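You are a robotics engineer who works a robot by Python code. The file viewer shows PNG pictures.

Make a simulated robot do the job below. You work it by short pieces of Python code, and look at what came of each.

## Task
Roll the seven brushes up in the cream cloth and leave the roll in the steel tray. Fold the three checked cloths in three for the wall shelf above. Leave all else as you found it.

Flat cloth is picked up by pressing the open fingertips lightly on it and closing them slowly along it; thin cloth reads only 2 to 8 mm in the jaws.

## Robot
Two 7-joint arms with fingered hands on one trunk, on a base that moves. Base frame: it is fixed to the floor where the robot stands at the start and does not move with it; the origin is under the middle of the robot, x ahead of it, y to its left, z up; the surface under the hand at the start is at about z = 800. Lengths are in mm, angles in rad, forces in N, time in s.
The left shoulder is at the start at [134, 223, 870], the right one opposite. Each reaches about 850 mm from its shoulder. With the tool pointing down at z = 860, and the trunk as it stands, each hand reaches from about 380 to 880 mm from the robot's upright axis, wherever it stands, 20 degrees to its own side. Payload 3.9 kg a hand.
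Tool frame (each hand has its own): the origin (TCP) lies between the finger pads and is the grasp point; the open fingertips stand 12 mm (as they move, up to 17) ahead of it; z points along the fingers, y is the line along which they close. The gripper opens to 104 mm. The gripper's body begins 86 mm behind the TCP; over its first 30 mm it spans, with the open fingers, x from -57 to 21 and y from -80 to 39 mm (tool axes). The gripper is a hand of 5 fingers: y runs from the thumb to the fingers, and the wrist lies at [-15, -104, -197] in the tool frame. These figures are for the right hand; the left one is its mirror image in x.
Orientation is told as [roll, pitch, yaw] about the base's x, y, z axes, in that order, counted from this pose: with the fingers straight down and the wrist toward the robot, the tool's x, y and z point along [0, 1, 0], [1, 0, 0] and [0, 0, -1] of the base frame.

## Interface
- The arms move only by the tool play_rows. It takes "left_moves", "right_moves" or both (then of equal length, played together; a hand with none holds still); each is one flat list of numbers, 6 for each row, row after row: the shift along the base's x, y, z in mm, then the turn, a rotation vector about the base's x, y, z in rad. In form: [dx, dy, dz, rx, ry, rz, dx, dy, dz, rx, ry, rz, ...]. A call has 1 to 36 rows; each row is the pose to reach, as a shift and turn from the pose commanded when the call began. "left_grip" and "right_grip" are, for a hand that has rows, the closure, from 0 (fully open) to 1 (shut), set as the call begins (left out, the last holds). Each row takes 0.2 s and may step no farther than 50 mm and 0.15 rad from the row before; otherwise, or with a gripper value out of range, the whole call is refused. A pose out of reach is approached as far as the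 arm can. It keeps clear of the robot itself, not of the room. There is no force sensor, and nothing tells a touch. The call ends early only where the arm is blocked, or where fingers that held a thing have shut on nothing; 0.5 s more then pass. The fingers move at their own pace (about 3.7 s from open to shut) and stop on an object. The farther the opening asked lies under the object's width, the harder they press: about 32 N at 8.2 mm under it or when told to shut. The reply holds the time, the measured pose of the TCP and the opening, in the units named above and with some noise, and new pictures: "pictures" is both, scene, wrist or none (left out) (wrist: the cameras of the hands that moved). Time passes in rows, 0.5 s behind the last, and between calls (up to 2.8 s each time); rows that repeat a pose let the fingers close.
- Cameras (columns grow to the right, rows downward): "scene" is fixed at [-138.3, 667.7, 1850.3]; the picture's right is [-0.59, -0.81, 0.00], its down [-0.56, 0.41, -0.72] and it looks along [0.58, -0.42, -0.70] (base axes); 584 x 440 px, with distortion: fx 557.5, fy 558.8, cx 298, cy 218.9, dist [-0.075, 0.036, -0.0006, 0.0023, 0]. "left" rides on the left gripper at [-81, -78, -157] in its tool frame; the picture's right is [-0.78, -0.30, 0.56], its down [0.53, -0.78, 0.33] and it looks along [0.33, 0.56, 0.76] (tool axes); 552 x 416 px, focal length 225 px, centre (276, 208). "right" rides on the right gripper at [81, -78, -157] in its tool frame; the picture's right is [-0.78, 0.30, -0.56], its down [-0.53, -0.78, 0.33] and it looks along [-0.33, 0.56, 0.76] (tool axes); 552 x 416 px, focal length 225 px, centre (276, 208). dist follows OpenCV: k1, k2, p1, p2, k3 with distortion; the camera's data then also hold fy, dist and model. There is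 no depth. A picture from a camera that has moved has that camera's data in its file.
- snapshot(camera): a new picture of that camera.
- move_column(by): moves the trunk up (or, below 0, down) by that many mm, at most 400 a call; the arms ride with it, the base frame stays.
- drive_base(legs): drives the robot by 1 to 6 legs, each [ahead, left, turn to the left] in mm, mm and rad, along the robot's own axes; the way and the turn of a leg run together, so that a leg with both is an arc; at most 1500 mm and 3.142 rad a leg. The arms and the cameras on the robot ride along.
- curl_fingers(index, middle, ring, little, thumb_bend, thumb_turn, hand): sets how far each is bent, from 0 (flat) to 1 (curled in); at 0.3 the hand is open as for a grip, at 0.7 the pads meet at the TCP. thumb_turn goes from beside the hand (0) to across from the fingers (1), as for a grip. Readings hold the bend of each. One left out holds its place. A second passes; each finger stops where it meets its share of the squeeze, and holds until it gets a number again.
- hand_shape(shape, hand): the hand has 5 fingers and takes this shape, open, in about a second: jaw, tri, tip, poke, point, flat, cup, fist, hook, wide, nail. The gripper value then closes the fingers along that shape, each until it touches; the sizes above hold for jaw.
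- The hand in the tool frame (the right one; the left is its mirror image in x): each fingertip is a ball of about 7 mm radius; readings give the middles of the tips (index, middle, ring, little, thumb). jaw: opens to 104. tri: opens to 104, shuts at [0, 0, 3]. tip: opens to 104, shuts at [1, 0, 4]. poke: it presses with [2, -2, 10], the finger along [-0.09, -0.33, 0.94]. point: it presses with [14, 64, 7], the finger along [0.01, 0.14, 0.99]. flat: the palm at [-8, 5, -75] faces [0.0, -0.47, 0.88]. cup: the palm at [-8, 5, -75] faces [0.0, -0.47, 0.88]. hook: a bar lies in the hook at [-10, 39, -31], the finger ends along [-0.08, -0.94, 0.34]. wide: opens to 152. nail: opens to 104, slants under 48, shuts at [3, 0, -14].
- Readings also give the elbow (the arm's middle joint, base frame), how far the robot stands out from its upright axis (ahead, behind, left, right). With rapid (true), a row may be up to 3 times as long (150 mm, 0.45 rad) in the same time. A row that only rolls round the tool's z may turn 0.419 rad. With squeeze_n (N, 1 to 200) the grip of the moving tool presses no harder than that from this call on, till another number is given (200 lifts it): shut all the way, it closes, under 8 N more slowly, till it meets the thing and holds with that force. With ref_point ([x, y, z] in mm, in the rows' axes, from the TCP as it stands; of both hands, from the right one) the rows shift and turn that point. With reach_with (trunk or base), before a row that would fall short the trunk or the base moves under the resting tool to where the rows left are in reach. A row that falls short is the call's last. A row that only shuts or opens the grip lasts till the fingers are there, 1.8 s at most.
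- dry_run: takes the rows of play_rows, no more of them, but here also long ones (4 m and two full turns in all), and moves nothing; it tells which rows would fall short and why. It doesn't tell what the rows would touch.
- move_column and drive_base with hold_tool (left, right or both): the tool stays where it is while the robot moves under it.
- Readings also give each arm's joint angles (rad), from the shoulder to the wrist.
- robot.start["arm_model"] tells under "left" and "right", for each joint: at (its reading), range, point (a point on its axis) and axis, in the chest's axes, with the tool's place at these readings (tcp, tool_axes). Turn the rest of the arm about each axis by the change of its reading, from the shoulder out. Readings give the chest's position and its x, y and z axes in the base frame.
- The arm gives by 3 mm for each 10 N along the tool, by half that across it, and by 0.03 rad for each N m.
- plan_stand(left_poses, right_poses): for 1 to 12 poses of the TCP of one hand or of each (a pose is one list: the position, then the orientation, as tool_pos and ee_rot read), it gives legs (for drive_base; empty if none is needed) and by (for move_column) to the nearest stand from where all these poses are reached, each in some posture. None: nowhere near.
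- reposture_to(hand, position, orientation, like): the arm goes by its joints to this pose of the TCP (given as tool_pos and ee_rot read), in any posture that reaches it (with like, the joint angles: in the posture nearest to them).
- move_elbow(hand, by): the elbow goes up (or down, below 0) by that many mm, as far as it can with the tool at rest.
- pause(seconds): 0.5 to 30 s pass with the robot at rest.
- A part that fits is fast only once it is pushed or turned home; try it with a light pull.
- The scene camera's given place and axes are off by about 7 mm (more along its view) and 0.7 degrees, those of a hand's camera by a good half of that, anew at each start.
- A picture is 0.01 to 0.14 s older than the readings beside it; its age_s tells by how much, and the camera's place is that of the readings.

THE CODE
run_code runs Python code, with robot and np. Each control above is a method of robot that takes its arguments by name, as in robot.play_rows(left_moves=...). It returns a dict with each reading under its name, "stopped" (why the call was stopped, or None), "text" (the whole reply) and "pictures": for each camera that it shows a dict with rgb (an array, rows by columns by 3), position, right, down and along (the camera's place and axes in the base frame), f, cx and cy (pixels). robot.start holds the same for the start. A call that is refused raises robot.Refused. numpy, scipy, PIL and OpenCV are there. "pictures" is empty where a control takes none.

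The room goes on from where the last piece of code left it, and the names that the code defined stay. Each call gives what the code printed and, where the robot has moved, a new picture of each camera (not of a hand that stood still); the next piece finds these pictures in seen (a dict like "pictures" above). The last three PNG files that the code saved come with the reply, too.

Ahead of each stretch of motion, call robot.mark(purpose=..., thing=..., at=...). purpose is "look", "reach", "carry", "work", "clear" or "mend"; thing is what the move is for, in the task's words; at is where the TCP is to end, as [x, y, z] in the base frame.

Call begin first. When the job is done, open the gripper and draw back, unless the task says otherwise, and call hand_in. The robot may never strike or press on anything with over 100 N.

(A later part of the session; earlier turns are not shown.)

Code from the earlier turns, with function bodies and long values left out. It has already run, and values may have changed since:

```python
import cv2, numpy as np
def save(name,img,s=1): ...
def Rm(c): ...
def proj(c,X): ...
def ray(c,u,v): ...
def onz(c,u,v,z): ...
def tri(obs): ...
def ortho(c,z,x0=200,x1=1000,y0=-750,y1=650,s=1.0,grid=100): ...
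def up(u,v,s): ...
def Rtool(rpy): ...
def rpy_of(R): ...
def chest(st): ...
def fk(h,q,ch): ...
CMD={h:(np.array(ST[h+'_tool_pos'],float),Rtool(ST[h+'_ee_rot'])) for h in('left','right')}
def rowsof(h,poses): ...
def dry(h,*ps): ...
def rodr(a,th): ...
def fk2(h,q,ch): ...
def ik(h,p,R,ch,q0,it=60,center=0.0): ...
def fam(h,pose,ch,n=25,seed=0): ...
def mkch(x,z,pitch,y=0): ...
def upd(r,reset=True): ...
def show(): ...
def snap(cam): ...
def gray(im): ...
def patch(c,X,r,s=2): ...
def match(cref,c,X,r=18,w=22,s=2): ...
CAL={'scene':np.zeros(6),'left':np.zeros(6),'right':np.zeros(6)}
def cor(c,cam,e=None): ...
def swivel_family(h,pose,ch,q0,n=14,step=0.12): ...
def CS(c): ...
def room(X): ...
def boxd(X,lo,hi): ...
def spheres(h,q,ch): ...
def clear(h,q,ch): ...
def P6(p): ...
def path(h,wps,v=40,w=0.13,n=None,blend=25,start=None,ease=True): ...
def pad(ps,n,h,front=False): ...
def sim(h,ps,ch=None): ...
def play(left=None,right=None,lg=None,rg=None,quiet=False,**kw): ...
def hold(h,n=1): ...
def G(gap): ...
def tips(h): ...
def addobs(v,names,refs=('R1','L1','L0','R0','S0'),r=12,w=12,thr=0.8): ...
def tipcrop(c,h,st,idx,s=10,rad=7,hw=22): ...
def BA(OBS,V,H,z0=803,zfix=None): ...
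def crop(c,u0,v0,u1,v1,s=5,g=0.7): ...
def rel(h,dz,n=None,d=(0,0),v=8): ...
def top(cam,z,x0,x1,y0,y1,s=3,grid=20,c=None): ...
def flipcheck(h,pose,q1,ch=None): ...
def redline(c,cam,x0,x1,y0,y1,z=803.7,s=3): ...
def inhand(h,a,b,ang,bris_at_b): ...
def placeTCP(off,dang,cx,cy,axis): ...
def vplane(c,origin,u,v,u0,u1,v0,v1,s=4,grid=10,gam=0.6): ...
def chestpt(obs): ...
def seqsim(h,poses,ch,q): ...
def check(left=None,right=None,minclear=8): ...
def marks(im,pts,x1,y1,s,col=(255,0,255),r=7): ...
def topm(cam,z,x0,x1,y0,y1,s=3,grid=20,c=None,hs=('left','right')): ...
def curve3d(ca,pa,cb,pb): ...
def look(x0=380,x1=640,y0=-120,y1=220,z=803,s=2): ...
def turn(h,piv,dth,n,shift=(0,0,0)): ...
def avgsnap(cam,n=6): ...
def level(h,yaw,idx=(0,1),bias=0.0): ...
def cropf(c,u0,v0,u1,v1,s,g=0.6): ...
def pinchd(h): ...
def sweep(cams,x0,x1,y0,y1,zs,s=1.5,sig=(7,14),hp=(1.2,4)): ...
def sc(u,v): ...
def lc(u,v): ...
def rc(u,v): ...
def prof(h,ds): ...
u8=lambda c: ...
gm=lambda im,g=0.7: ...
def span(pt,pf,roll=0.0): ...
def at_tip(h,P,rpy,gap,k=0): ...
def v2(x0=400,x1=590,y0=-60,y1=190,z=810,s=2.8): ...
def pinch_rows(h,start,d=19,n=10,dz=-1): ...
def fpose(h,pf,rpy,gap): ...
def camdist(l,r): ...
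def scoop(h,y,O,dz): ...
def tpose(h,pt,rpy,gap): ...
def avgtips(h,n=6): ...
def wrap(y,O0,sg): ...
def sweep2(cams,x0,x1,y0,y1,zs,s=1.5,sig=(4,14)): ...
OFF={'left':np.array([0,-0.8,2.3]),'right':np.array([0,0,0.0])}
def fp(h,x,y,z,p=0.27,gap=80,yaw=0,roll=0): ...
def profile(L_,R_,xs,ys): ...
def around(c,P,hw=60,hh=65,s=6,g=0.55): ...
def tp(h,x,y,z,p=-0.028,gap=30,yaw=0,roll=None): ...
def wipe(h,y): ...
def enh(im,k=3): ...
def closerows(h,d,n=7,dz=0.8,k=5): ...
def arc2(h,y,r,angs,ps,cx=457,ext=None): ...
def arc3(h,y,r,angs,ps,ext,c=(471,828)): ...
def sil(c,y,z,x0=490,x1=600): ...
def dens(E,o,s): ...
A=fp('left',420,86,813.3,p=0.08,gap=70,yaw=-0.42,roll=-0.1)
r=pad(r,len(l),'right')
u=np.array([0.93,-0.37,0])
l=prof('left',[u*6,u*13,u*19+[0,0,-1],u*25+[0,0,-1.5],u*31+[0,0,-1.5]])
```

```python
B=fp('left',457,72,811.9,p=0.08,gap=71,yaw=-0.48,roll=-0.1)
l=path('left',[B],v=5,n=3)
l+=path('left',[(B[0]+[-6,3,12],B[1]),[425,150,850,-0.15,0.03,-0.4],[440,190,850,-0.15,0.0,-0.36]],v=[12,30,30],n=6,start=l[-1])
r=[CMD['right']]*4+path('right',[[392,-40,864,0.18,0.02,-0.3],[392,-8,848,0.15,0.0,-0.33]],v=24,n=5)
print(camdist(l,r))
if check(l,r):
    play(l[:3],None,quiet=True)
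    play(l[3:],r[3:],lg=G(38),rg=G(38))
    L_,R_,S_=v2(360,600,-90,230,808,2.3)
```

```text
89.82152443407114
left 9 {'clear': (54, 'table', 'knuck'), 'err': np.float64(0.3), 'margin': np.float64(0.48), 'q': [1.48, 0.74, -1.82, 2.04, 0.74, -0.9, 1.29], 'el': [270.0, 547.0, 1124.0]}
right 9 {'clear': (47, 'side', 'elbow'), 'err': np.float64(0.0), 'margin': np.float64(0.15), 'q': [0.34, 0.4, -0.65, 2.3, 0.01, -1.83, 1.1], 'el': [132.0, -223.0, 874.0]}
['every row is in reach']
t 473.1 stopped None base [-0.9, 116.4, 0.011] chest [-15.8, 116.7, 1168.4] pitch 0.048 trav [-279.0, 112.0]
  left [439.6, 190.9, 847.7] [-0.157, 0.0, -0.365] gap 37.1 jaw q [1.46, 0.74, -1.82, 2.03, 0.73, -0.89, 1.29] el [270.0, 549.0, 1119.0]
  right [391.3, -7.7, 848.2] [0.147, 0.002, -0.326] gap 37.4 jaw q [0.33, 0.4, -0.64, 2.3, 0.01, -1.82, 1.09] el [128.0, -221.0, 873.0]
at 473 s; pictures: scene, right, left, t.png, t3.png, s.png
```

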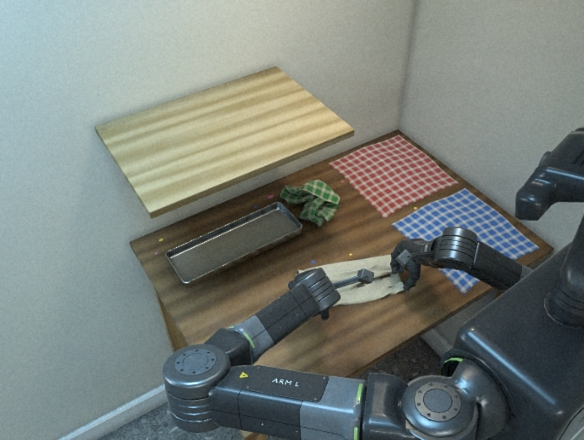

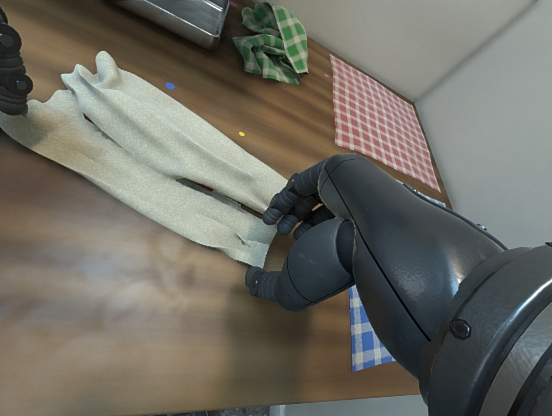

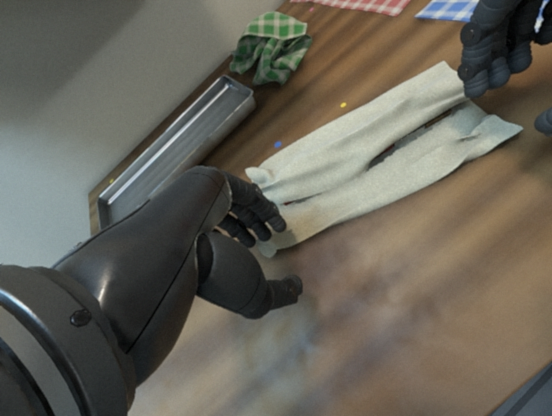

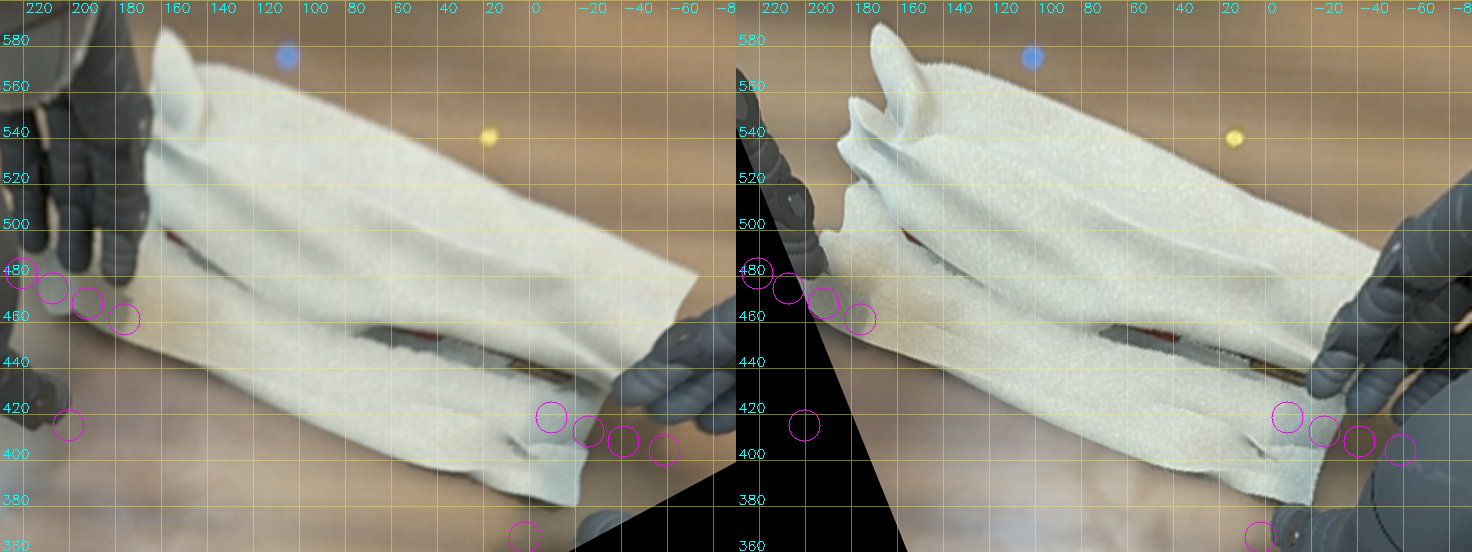

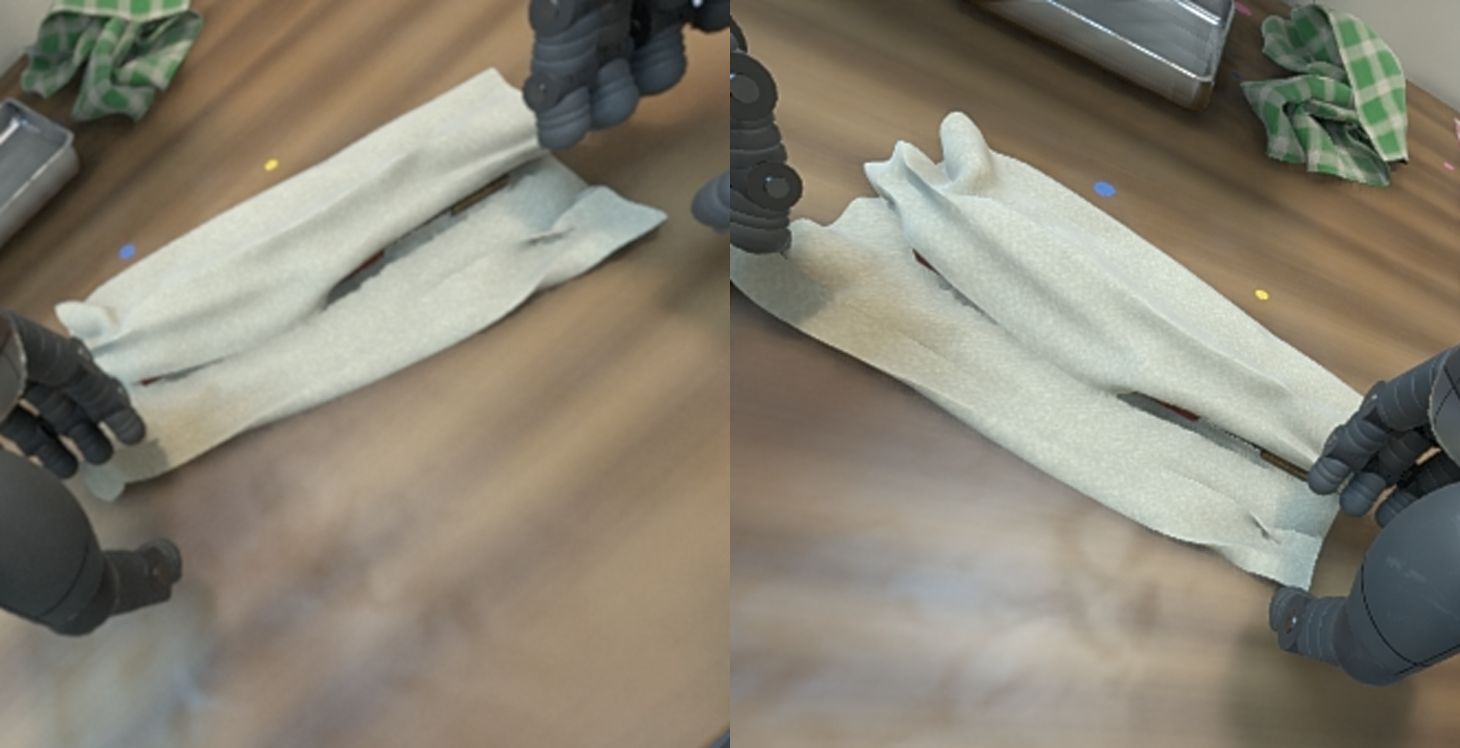

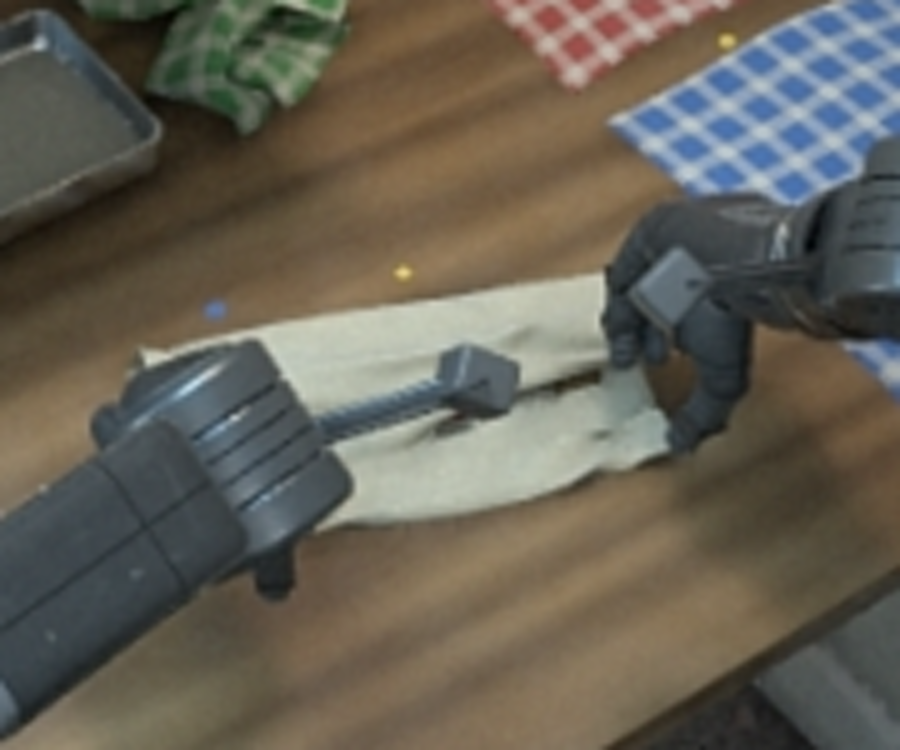

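```python
robot.mark(purpose='work',thing='cream cloth (tighten the first turn round the brushes)',at=[448,91,813])
yw=-0.39;u=np.array([np.cos(yw),np.sin(yw),0])
F0=np.array([460.5,86,811.4]);T0=F0-u*27.5;T0[2]=808.2
def SP(T,F,roll=-0.05):
    (P,R),g=span(T,F,roll=roll);return (P+OFF['left'],R),g
A,g=SP(T0,F0);print(A[0],rpy_of(A[1]),g)
l=path('left',[[440,140,852,-0.1,-0.06,-0.38],(A[0]-u*3+[0,0,26],A[1]),(A[0]-u*1+[0,0,9],A[1]),A],v=[26,24,12,6],n=9)
r=pad(path('right',[[392,-45,862,0.2,0.02,-0.3],[395,-75,868,0.22,0.02,-0.27]],v=24,n=4),len(l),'right')
print(camdist(l,r))
if check(l,r):
    play(l,r,lg=G(13.5));print(tips('left').round(1))
    L_,R_,S_=v2(380,600,-90,220,808,2.4)
```

```text
[447.36594339  90.77173644 815.25405199] [-0.05       -0.16219883 -0.39      ] 13.68555580081425
93.75594125040926
left 9 {'clear': (50, 'table', 'knuck'), 'err': np.float64(0.3), 'margin': np.float64(0.48), 'q': [1.33, 0.41, -1.82, 1.91, 0.36, -1.08, 1.51], 'el': [313.0, 457.0, 1072.0]}
right 9 {'clear': (57, 'side', 'elbow'), 'err': np.float64(0.0), 'margin': np.float64(0.15), 'q': [0.24, 0.59, -0.35, 2.36, 0.33, -1.69, 1.0], 'el': [100.0, -282.0, 895.0]}
['every row is in reach']
t 476.0 stopped None base [-0.9, 116.4, 0.011] chest [-16.1, 116.0, 1167.7] pitch 0.048 trav [-279.0, 112.0]
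  left [446.9, 90.7, 814.9] [-0.054, -0.161, -0.387] gap 13.8 jaw q [1.33, 0.41, -1.83, 1.91, 0.35, -1.08, 1.52] el [314.0, 457.0, 1070.0]
  right [395.3, -74.7, 867.7] [0.216, 0.024, -0.272] gap 37.4 jaw q [0.24, 0.59, -0.36, 2.36, 0.32, -1.68, 1.01] el [100.0, -282.0, 896.0]
[[458.6  79.9 813.6]
 [463.8  95.3 812. ]
 [471.  111.  814.8]
 [477.2 124.3 827.6]
 [433.2  96.2 809.1]]
at 476 s; pictures: scene, right, left, t.png, t3.png, s.png
```

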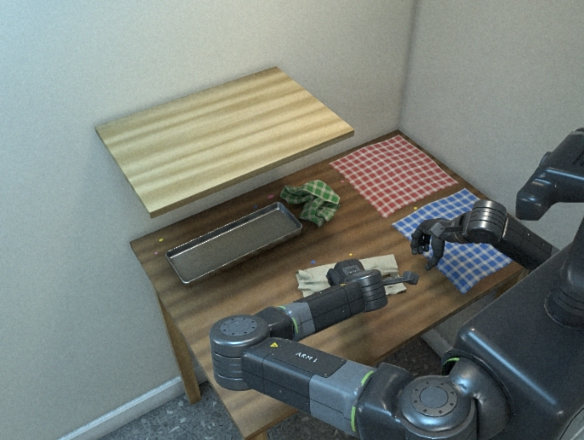

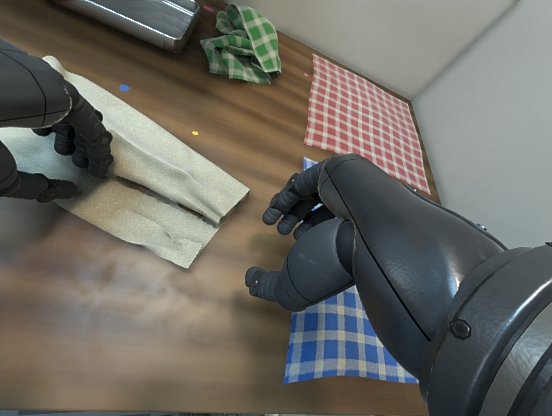

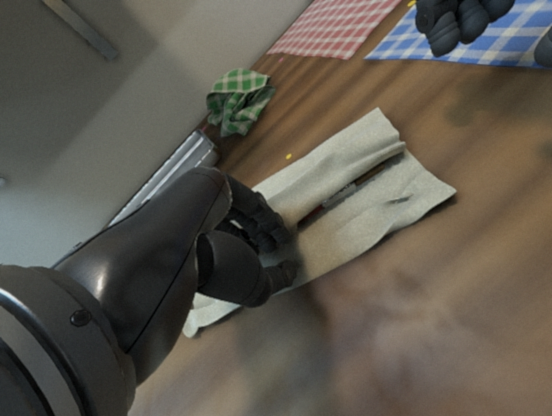

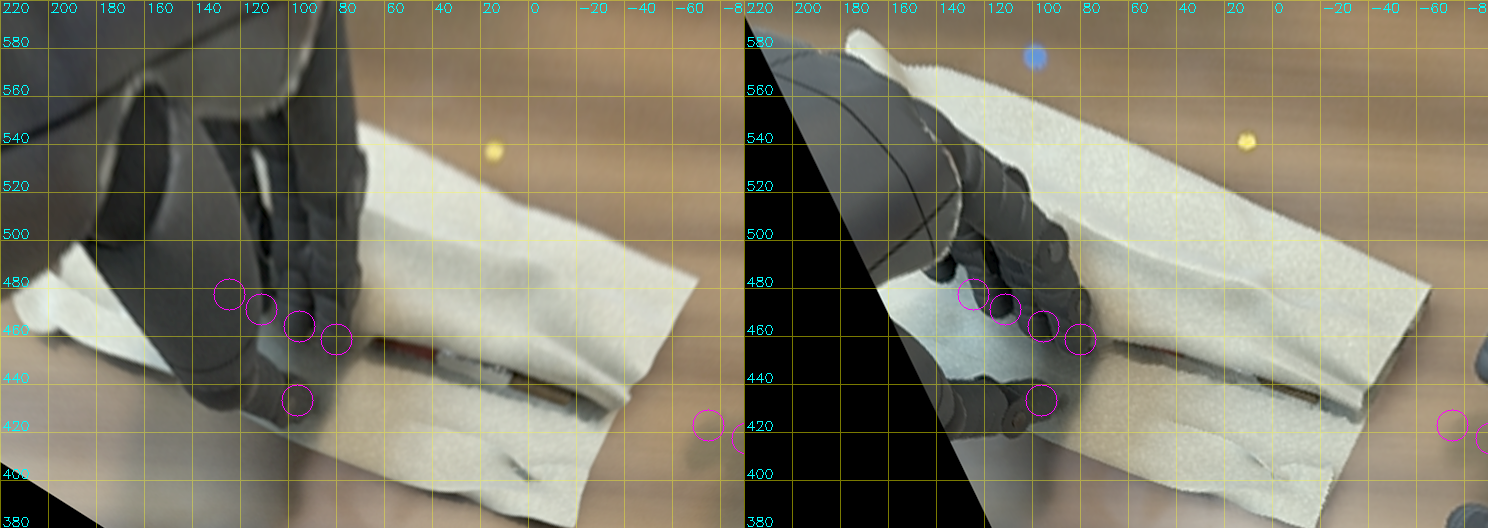

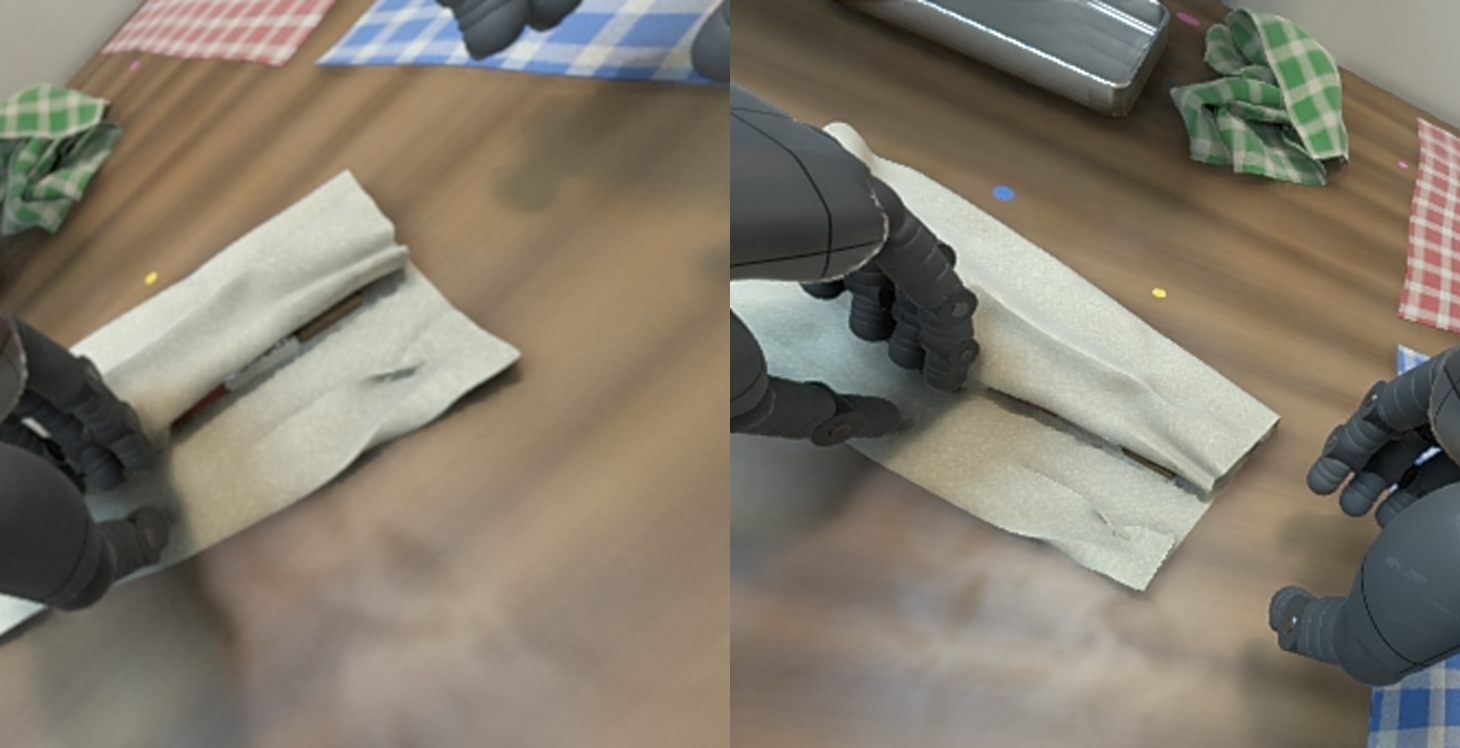

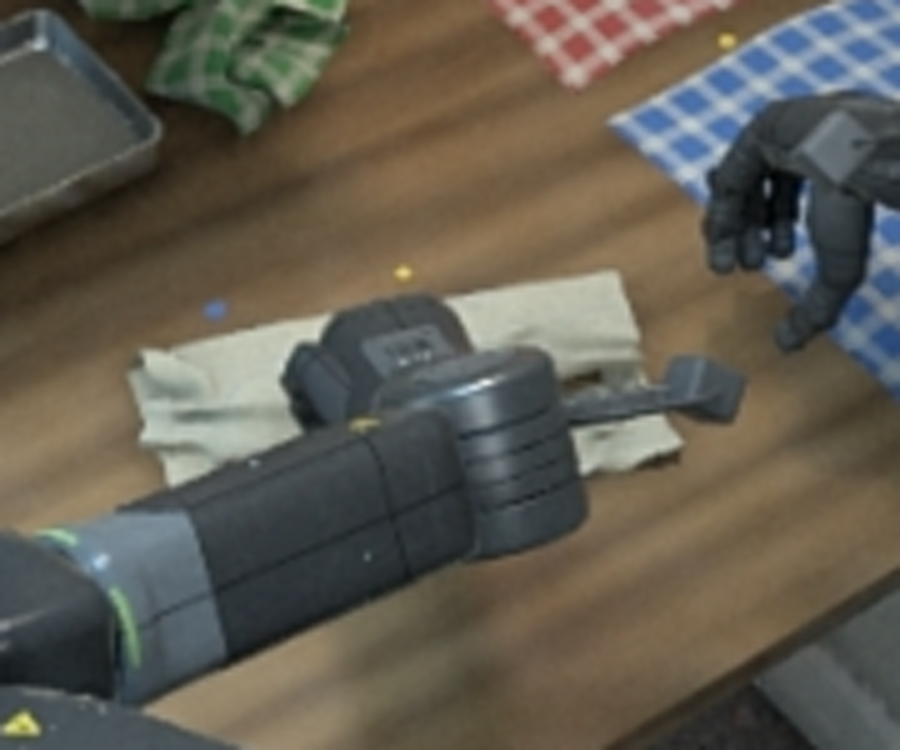

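```python
def tight(d0,d1,n=3,zf=810.6):
    out=[]
    for i in range(n):
        F=F0+u*(d0+(d1-d0)*(i+1)/n);F[2]=zf;a,g=SP(T0,F);out.append(a)
    return out,g
l,g=tight(0,15);print(g)
play(l,None,lg=G(g));print(tips('left').round(1))
L_,R_,S_=v2(380,600,-90,220,808,2.4)
```

```text
28.567710767669894
t 477.1 stopped None base [-0.9, 116.4, 0.011] chest [-16.1, 115.9, 1167.7] pitch 0.048 trav [-279.0, 112.0]
  left [453.7, 87.9, 813.7] [-0.054, -0.089, -0.387] gap 29.8 jaw q [1.36, 0.38, -1.82, 1.85, 0.49, -1.05, 1.45] el [319.0, 448.0, 1079.0]
  right [395.3, -75.4, 867.5] [0.216, 0.024, -0.272] gap 37.4 jaw q [0.24, 0.6, -0.36, 2.36, 0.32, -1.68, 1.01] el [100.0, -283.0, 896.0]
[[467.1  75.6 812.9]
 [475.6  90.6 811.2]
 [481.3 107.  812.8]
 [488.2 121.3 825.2]
 [437.2  94.2 810.8]]
at 477 s; pictures: scene, left, t.png, t3.png, s.png
```

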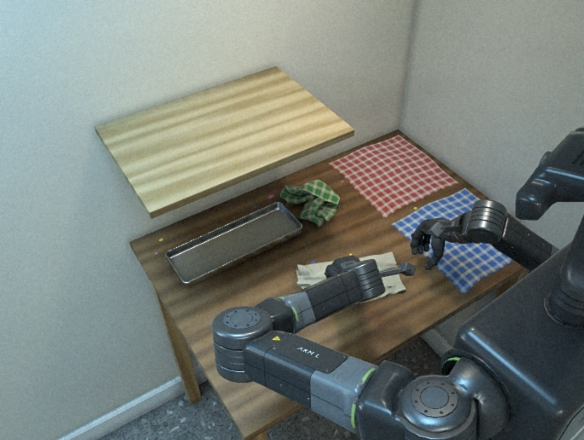

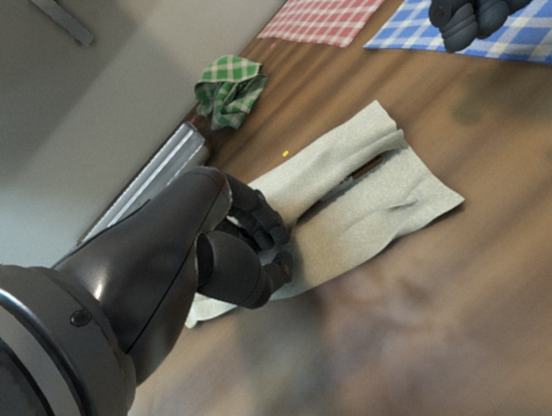

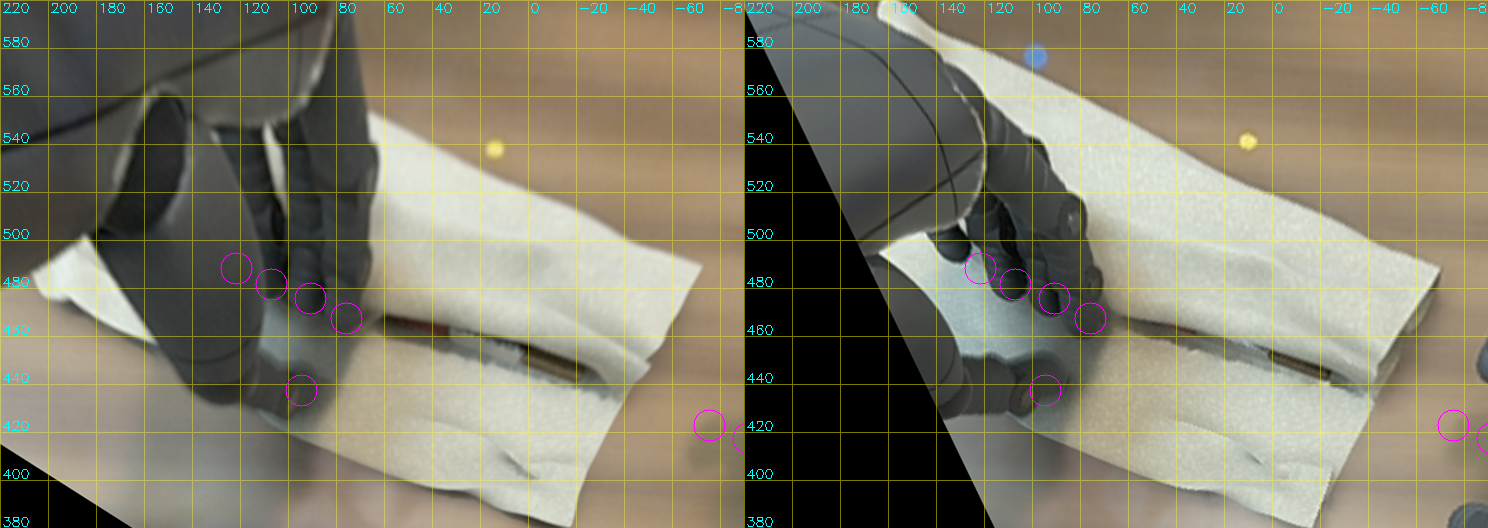

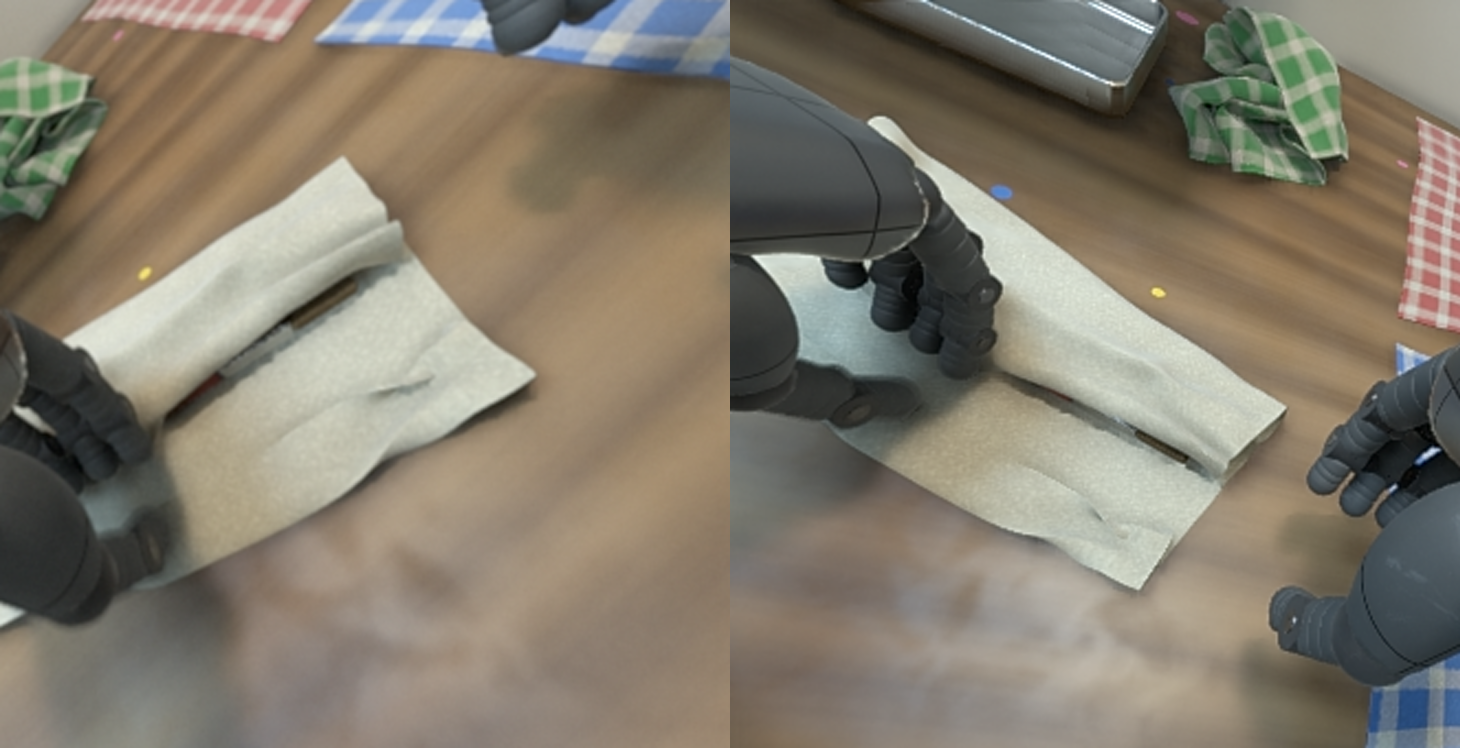

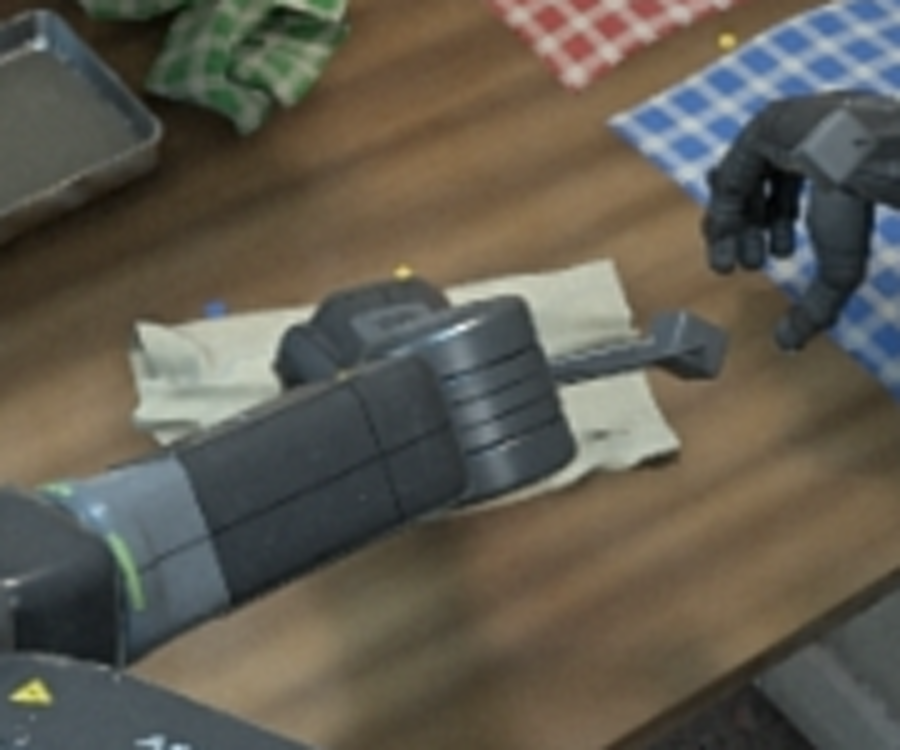

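```python
l,g=tight(15,31,3,810.8);print(g)
play(l,None,lg=G(g));print(tips('left').round(1))
L_,R_,S_=v2(380,620,-90,220,808,2.4)
```

```text
44.55774927368707
t 479.1 stopped None base [-0.9, 116.4, 0.011] chest [-15.7, 115.8, 1167.7] pitch 0.048 trav [-279.0, 112.0]
  left [461.6, 84.8, 814.3] [-0.056, -0.066, -0.387] gap 47.4 jaw q [1.37, 0.37, -1.81, 1.81, 0.55, -1.03, 1.42] el [322.1, 443.0, 1082.0]
  right [395.6, -75.5, 867.3] [0.216, 0.024, -0.272] gap 37.4 jaw q [0.24, 0.6, -0.36, 2.36, 0.32, -1.68, 1.01] el [100.0, -283.0, 896.0]
[[486.2  67.5 812.2]
 [495.3  81.9 812.3]
 [499.4 100.3 814.2]
 [506.4 112.6 825.4]
 [430.5  97.5 809.3]]
at 479 s; pictures: scene, left, t.png, t3.png, s.png
```

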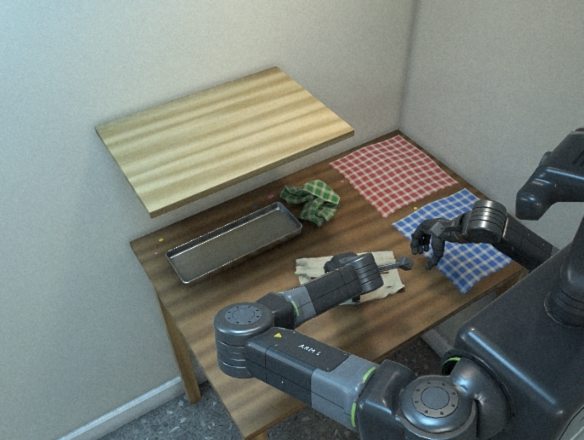

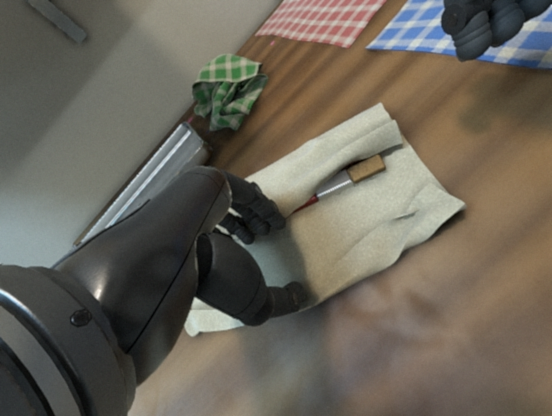

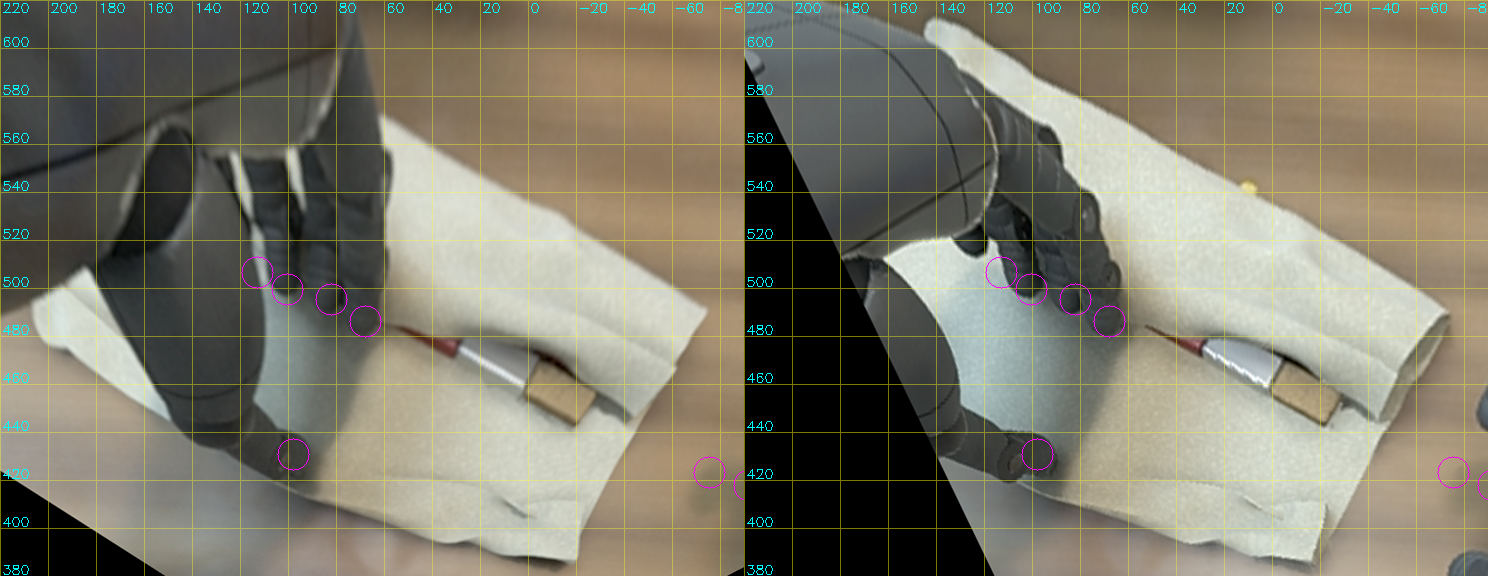

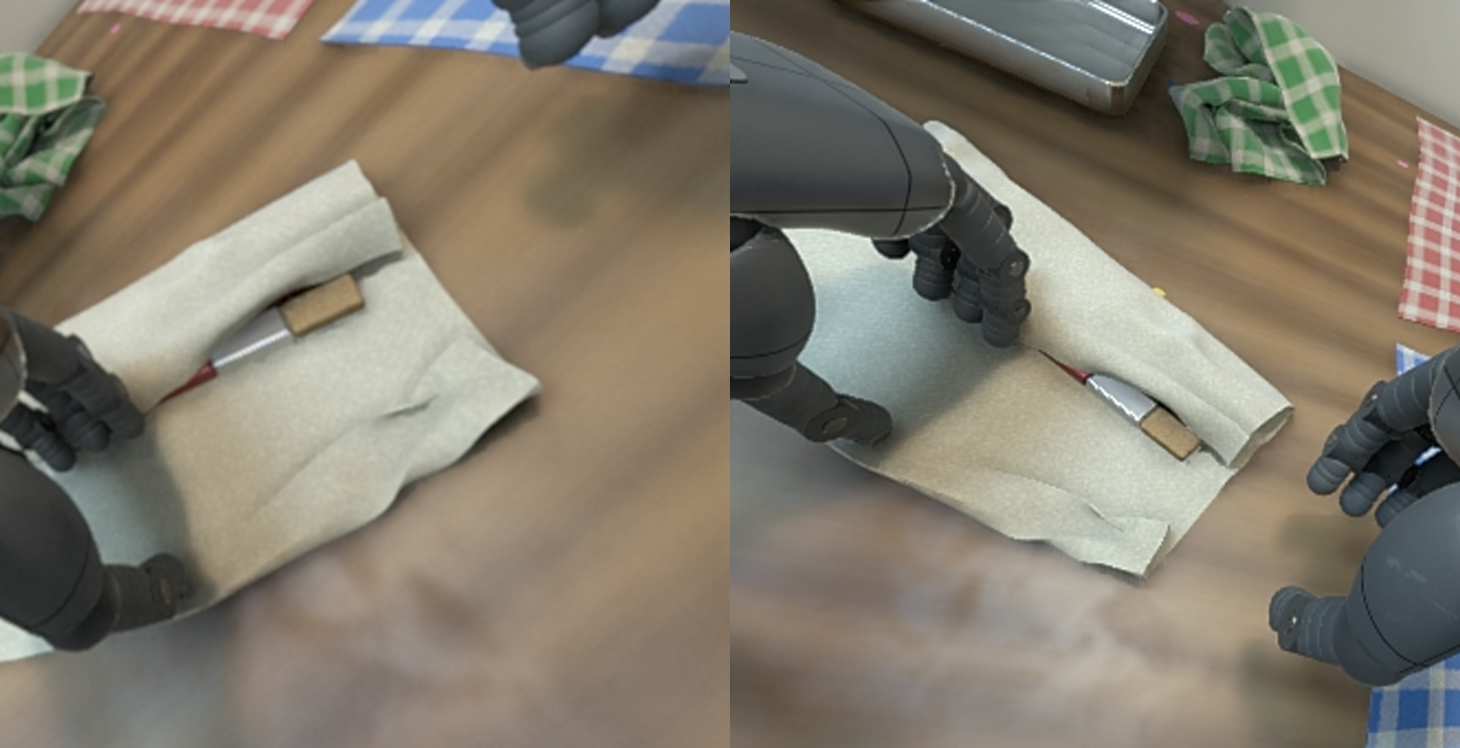

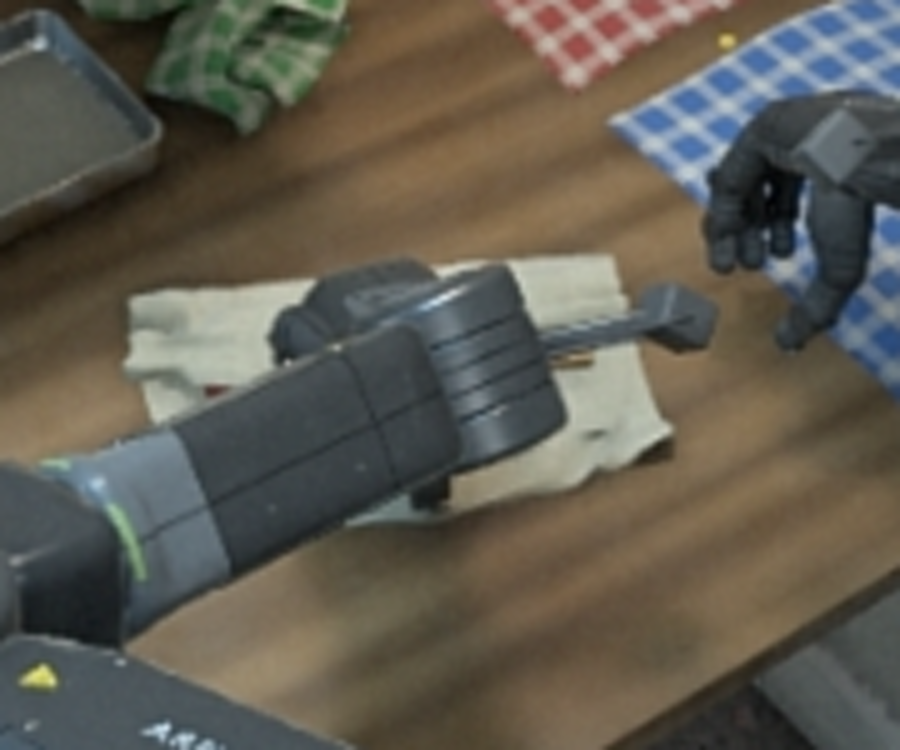

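```python
Sc=cor(S_,'scene') if 'scene' in CAL else S_;Rc=cor(R_,'right');Lc=cor(L_,'left')
for y in (-40,-10,20,50):
    x0=470+0.55*(y+40)
    print(y,[(z,float(sil(Sc,y,z,x0,x0+70)),float(sil(Rc,y,z,x0,x0+70)),float(sil(Lc,y,z,x0,x0+70))) for z in (805,815,825,835)])
save('a.png',enh(cropf(R_,60,40,280,280,5,0.9),1.8))
save('b.png',enh(cropf(L_,230,90,480,340,4.5,0.9),1.8))
```

```text
-40 [(805, 514.25, 514.5, 516.75), (815, 503.5, 506.25, 503.25), (825, 493.5, 497.5, 490.0), (835, 483.25, 489.25, 477.0)]
-10 [(805, 532.5, 533.25, 535.75), (815, 523.75, 524.75, 523.5), (825, 488.5, 516.25, 509.0), (835, 491.0, 507.5, 495.25)]
20 [(805, 522.0, 548.25, 550.75), (815, 515.0, 540.0, 538.0), (825, 508.25, 531.25, 524.75), (835, 515.5, 522.75, 512.5)]
50 [(805, 546.75, 564.75, 568.75), (815, 541.5, 557.0, 555.75), (825, 533.0, 548.5, 542.75), (835, 525.25, 540.25, 529.75)]
at 479 s; pictures: a.png, b.png
```

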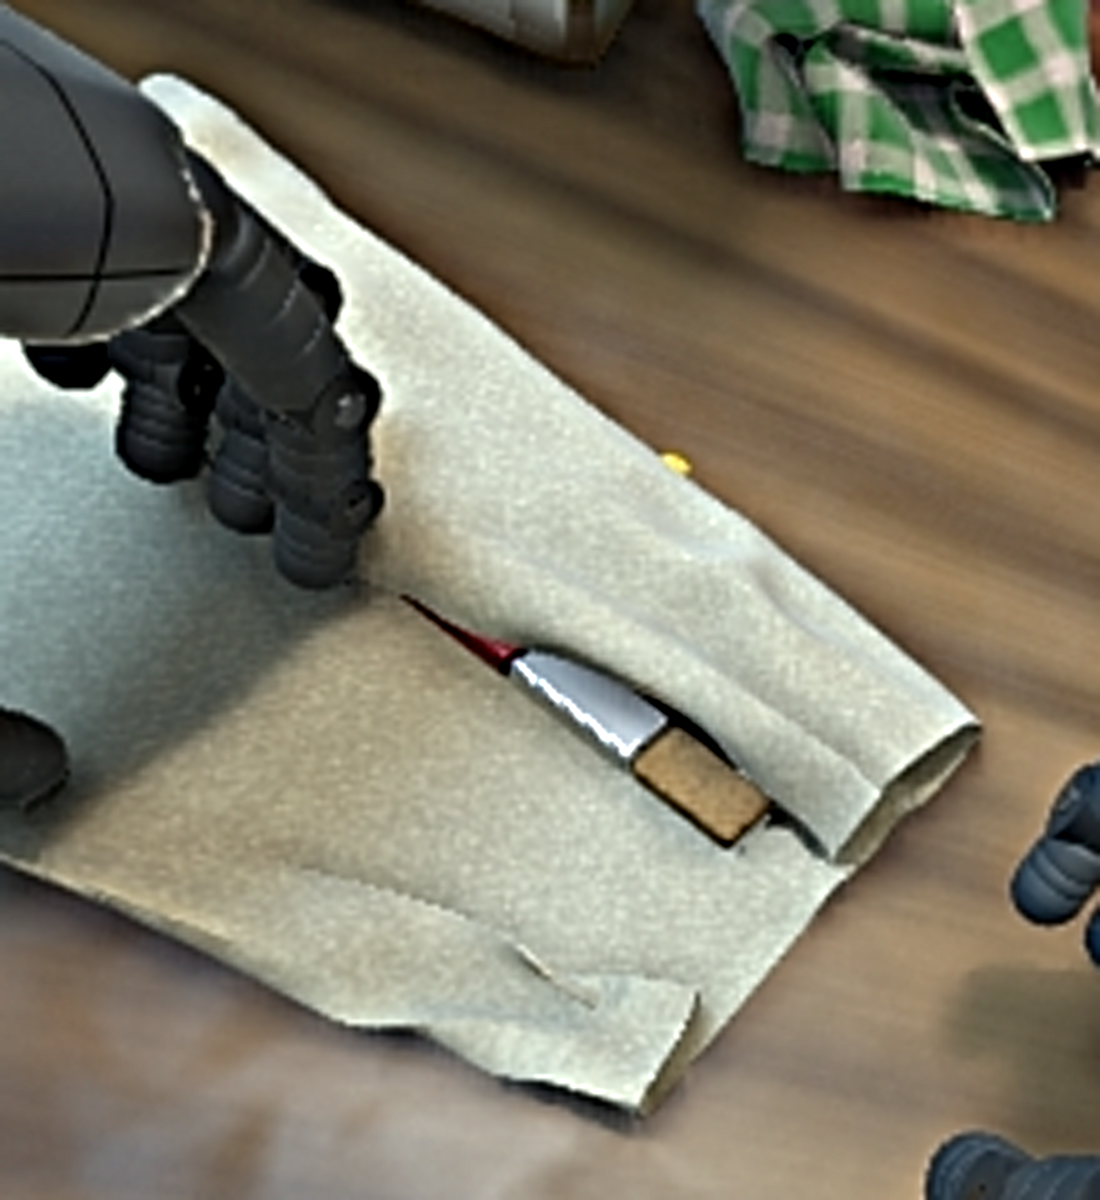

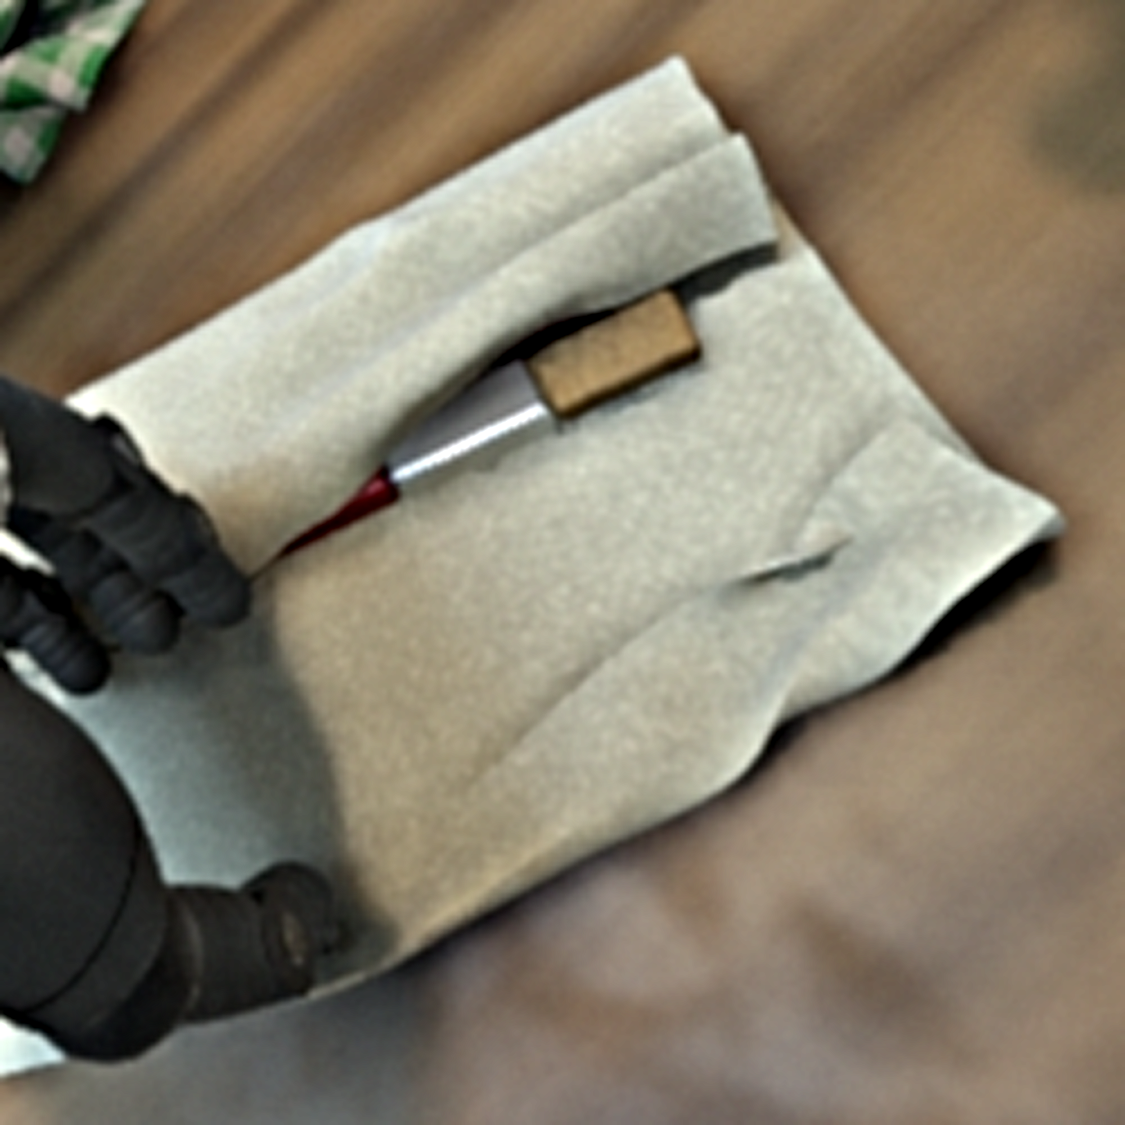

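```python
robot.mark(purpose='reach',thing='cream cloth (outer flap)',at=[478,188,818])
p,R=CMD['left']
l=[(p+[-1,0,4],R),(p+[-4,2,14],R)]+path('left',[[460,120,850,-0.1,-0.02,-0.42],[478,188,848,-0.1,0.0,-0.48]],v=28,n=5,start=(p+[-4,2,14],R))
r=[CMD['right']]*2+path('right',[[396,-35,862,0.18,0.05,-0.35],[398,-2,846,0.12,0.08,-0.42]],v=22,n=5)
print(camdist(l,r))
if check(l,r):
    play(l,r,lg=G(38),rg=G(38))
    L_,R_,S_=v2(360,630,-90,230,806,2.2)
```

```text
77.81990349386268
left 7 {'clear': (53, 'table', 'knuck'), 'err': np.float64(0.3), 'margin': np.float64(0.62), 'q': [1.52, 0.68, -1.84, 1.87, 0.89, -0.79, 1.05], 'el': [284.0, 532.0, 1132.0]}
right 7 {'clear': (55, 'side', 'elbow'), 'err': np.float64(0.0), 'margin': np.float64(0.06), 'q': [0.41, 0.34, -0.65, 2.22, 0.04, -1.95, 1.15], 'el': [155.0, -202.0, 875.0]}
['every row is in reach']
STOP stopped in row 4 (left hand): the held thing left the tool; the commanded pose is now the measured one []
time_s: 480.5
left_tool_pos: [459.1, 109.6, 840.7]
left_ee_rot: [-0.086, -0.038, -0.407]
left_finger_gap: 37.8
left_shape: jaw
left_bend: [0.56, 0.55, 0.56, 0.55, 0.56, 1.0]
left_fingertips: [[-5.8, 24.8, 3.9], [10.4, 25.9, 3.4], [27.5, 26.0, 0.5], [43.7, 29.3, -12.4], [0.1, -26.6, 2.6]]
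left_joint angles: [1.442, 0.463, -1.798, 1.883, 0.66, -0.993, 1.351]
left_elbow: [316.0, 472.0, 1105.0]
right_tool_pos: [396.1, -56.7, 864.3]
right_ee_rot: [0.201, 0.035, -0.312]
right_finger_gap: 37.4
right_shape: jaw
right_bend: [0.56, 0.56, 0.55, 0.55, 0.56, 1.0]
right_fingertips: [[6.3, 26.6, 4.3], [-11.2
t 480.5 stopped stopped in row 4 (left hand): the held thing left the tool; the commanded pose is now the measured one base [-0.9, 116.4, 0.011] chest [-15.6, 115.7, 1167.8] pitch 0.048 trav [-279.0, 113.0]
  left [459.1, 109.6, 840.7] [-0.086, -0.038, -0.407] gap 37.8 jaw q [1.44, 0.46, -1.8, 1.88, 0.66, -0.99, 1.35] el [316.0, 472.0, 1105.0]
  right [396.1, -56.7, 864.3] [0.201, 0.035, -0.312] gap 37.4 jaw q [0.29, 0.53, -0.44, 2.34, 0.24, -1.76, 1.05] el [114.0, -263.0, 888.0]
at 480 s; pictures: scene, right, left, t.png, t3.png, s.png
```

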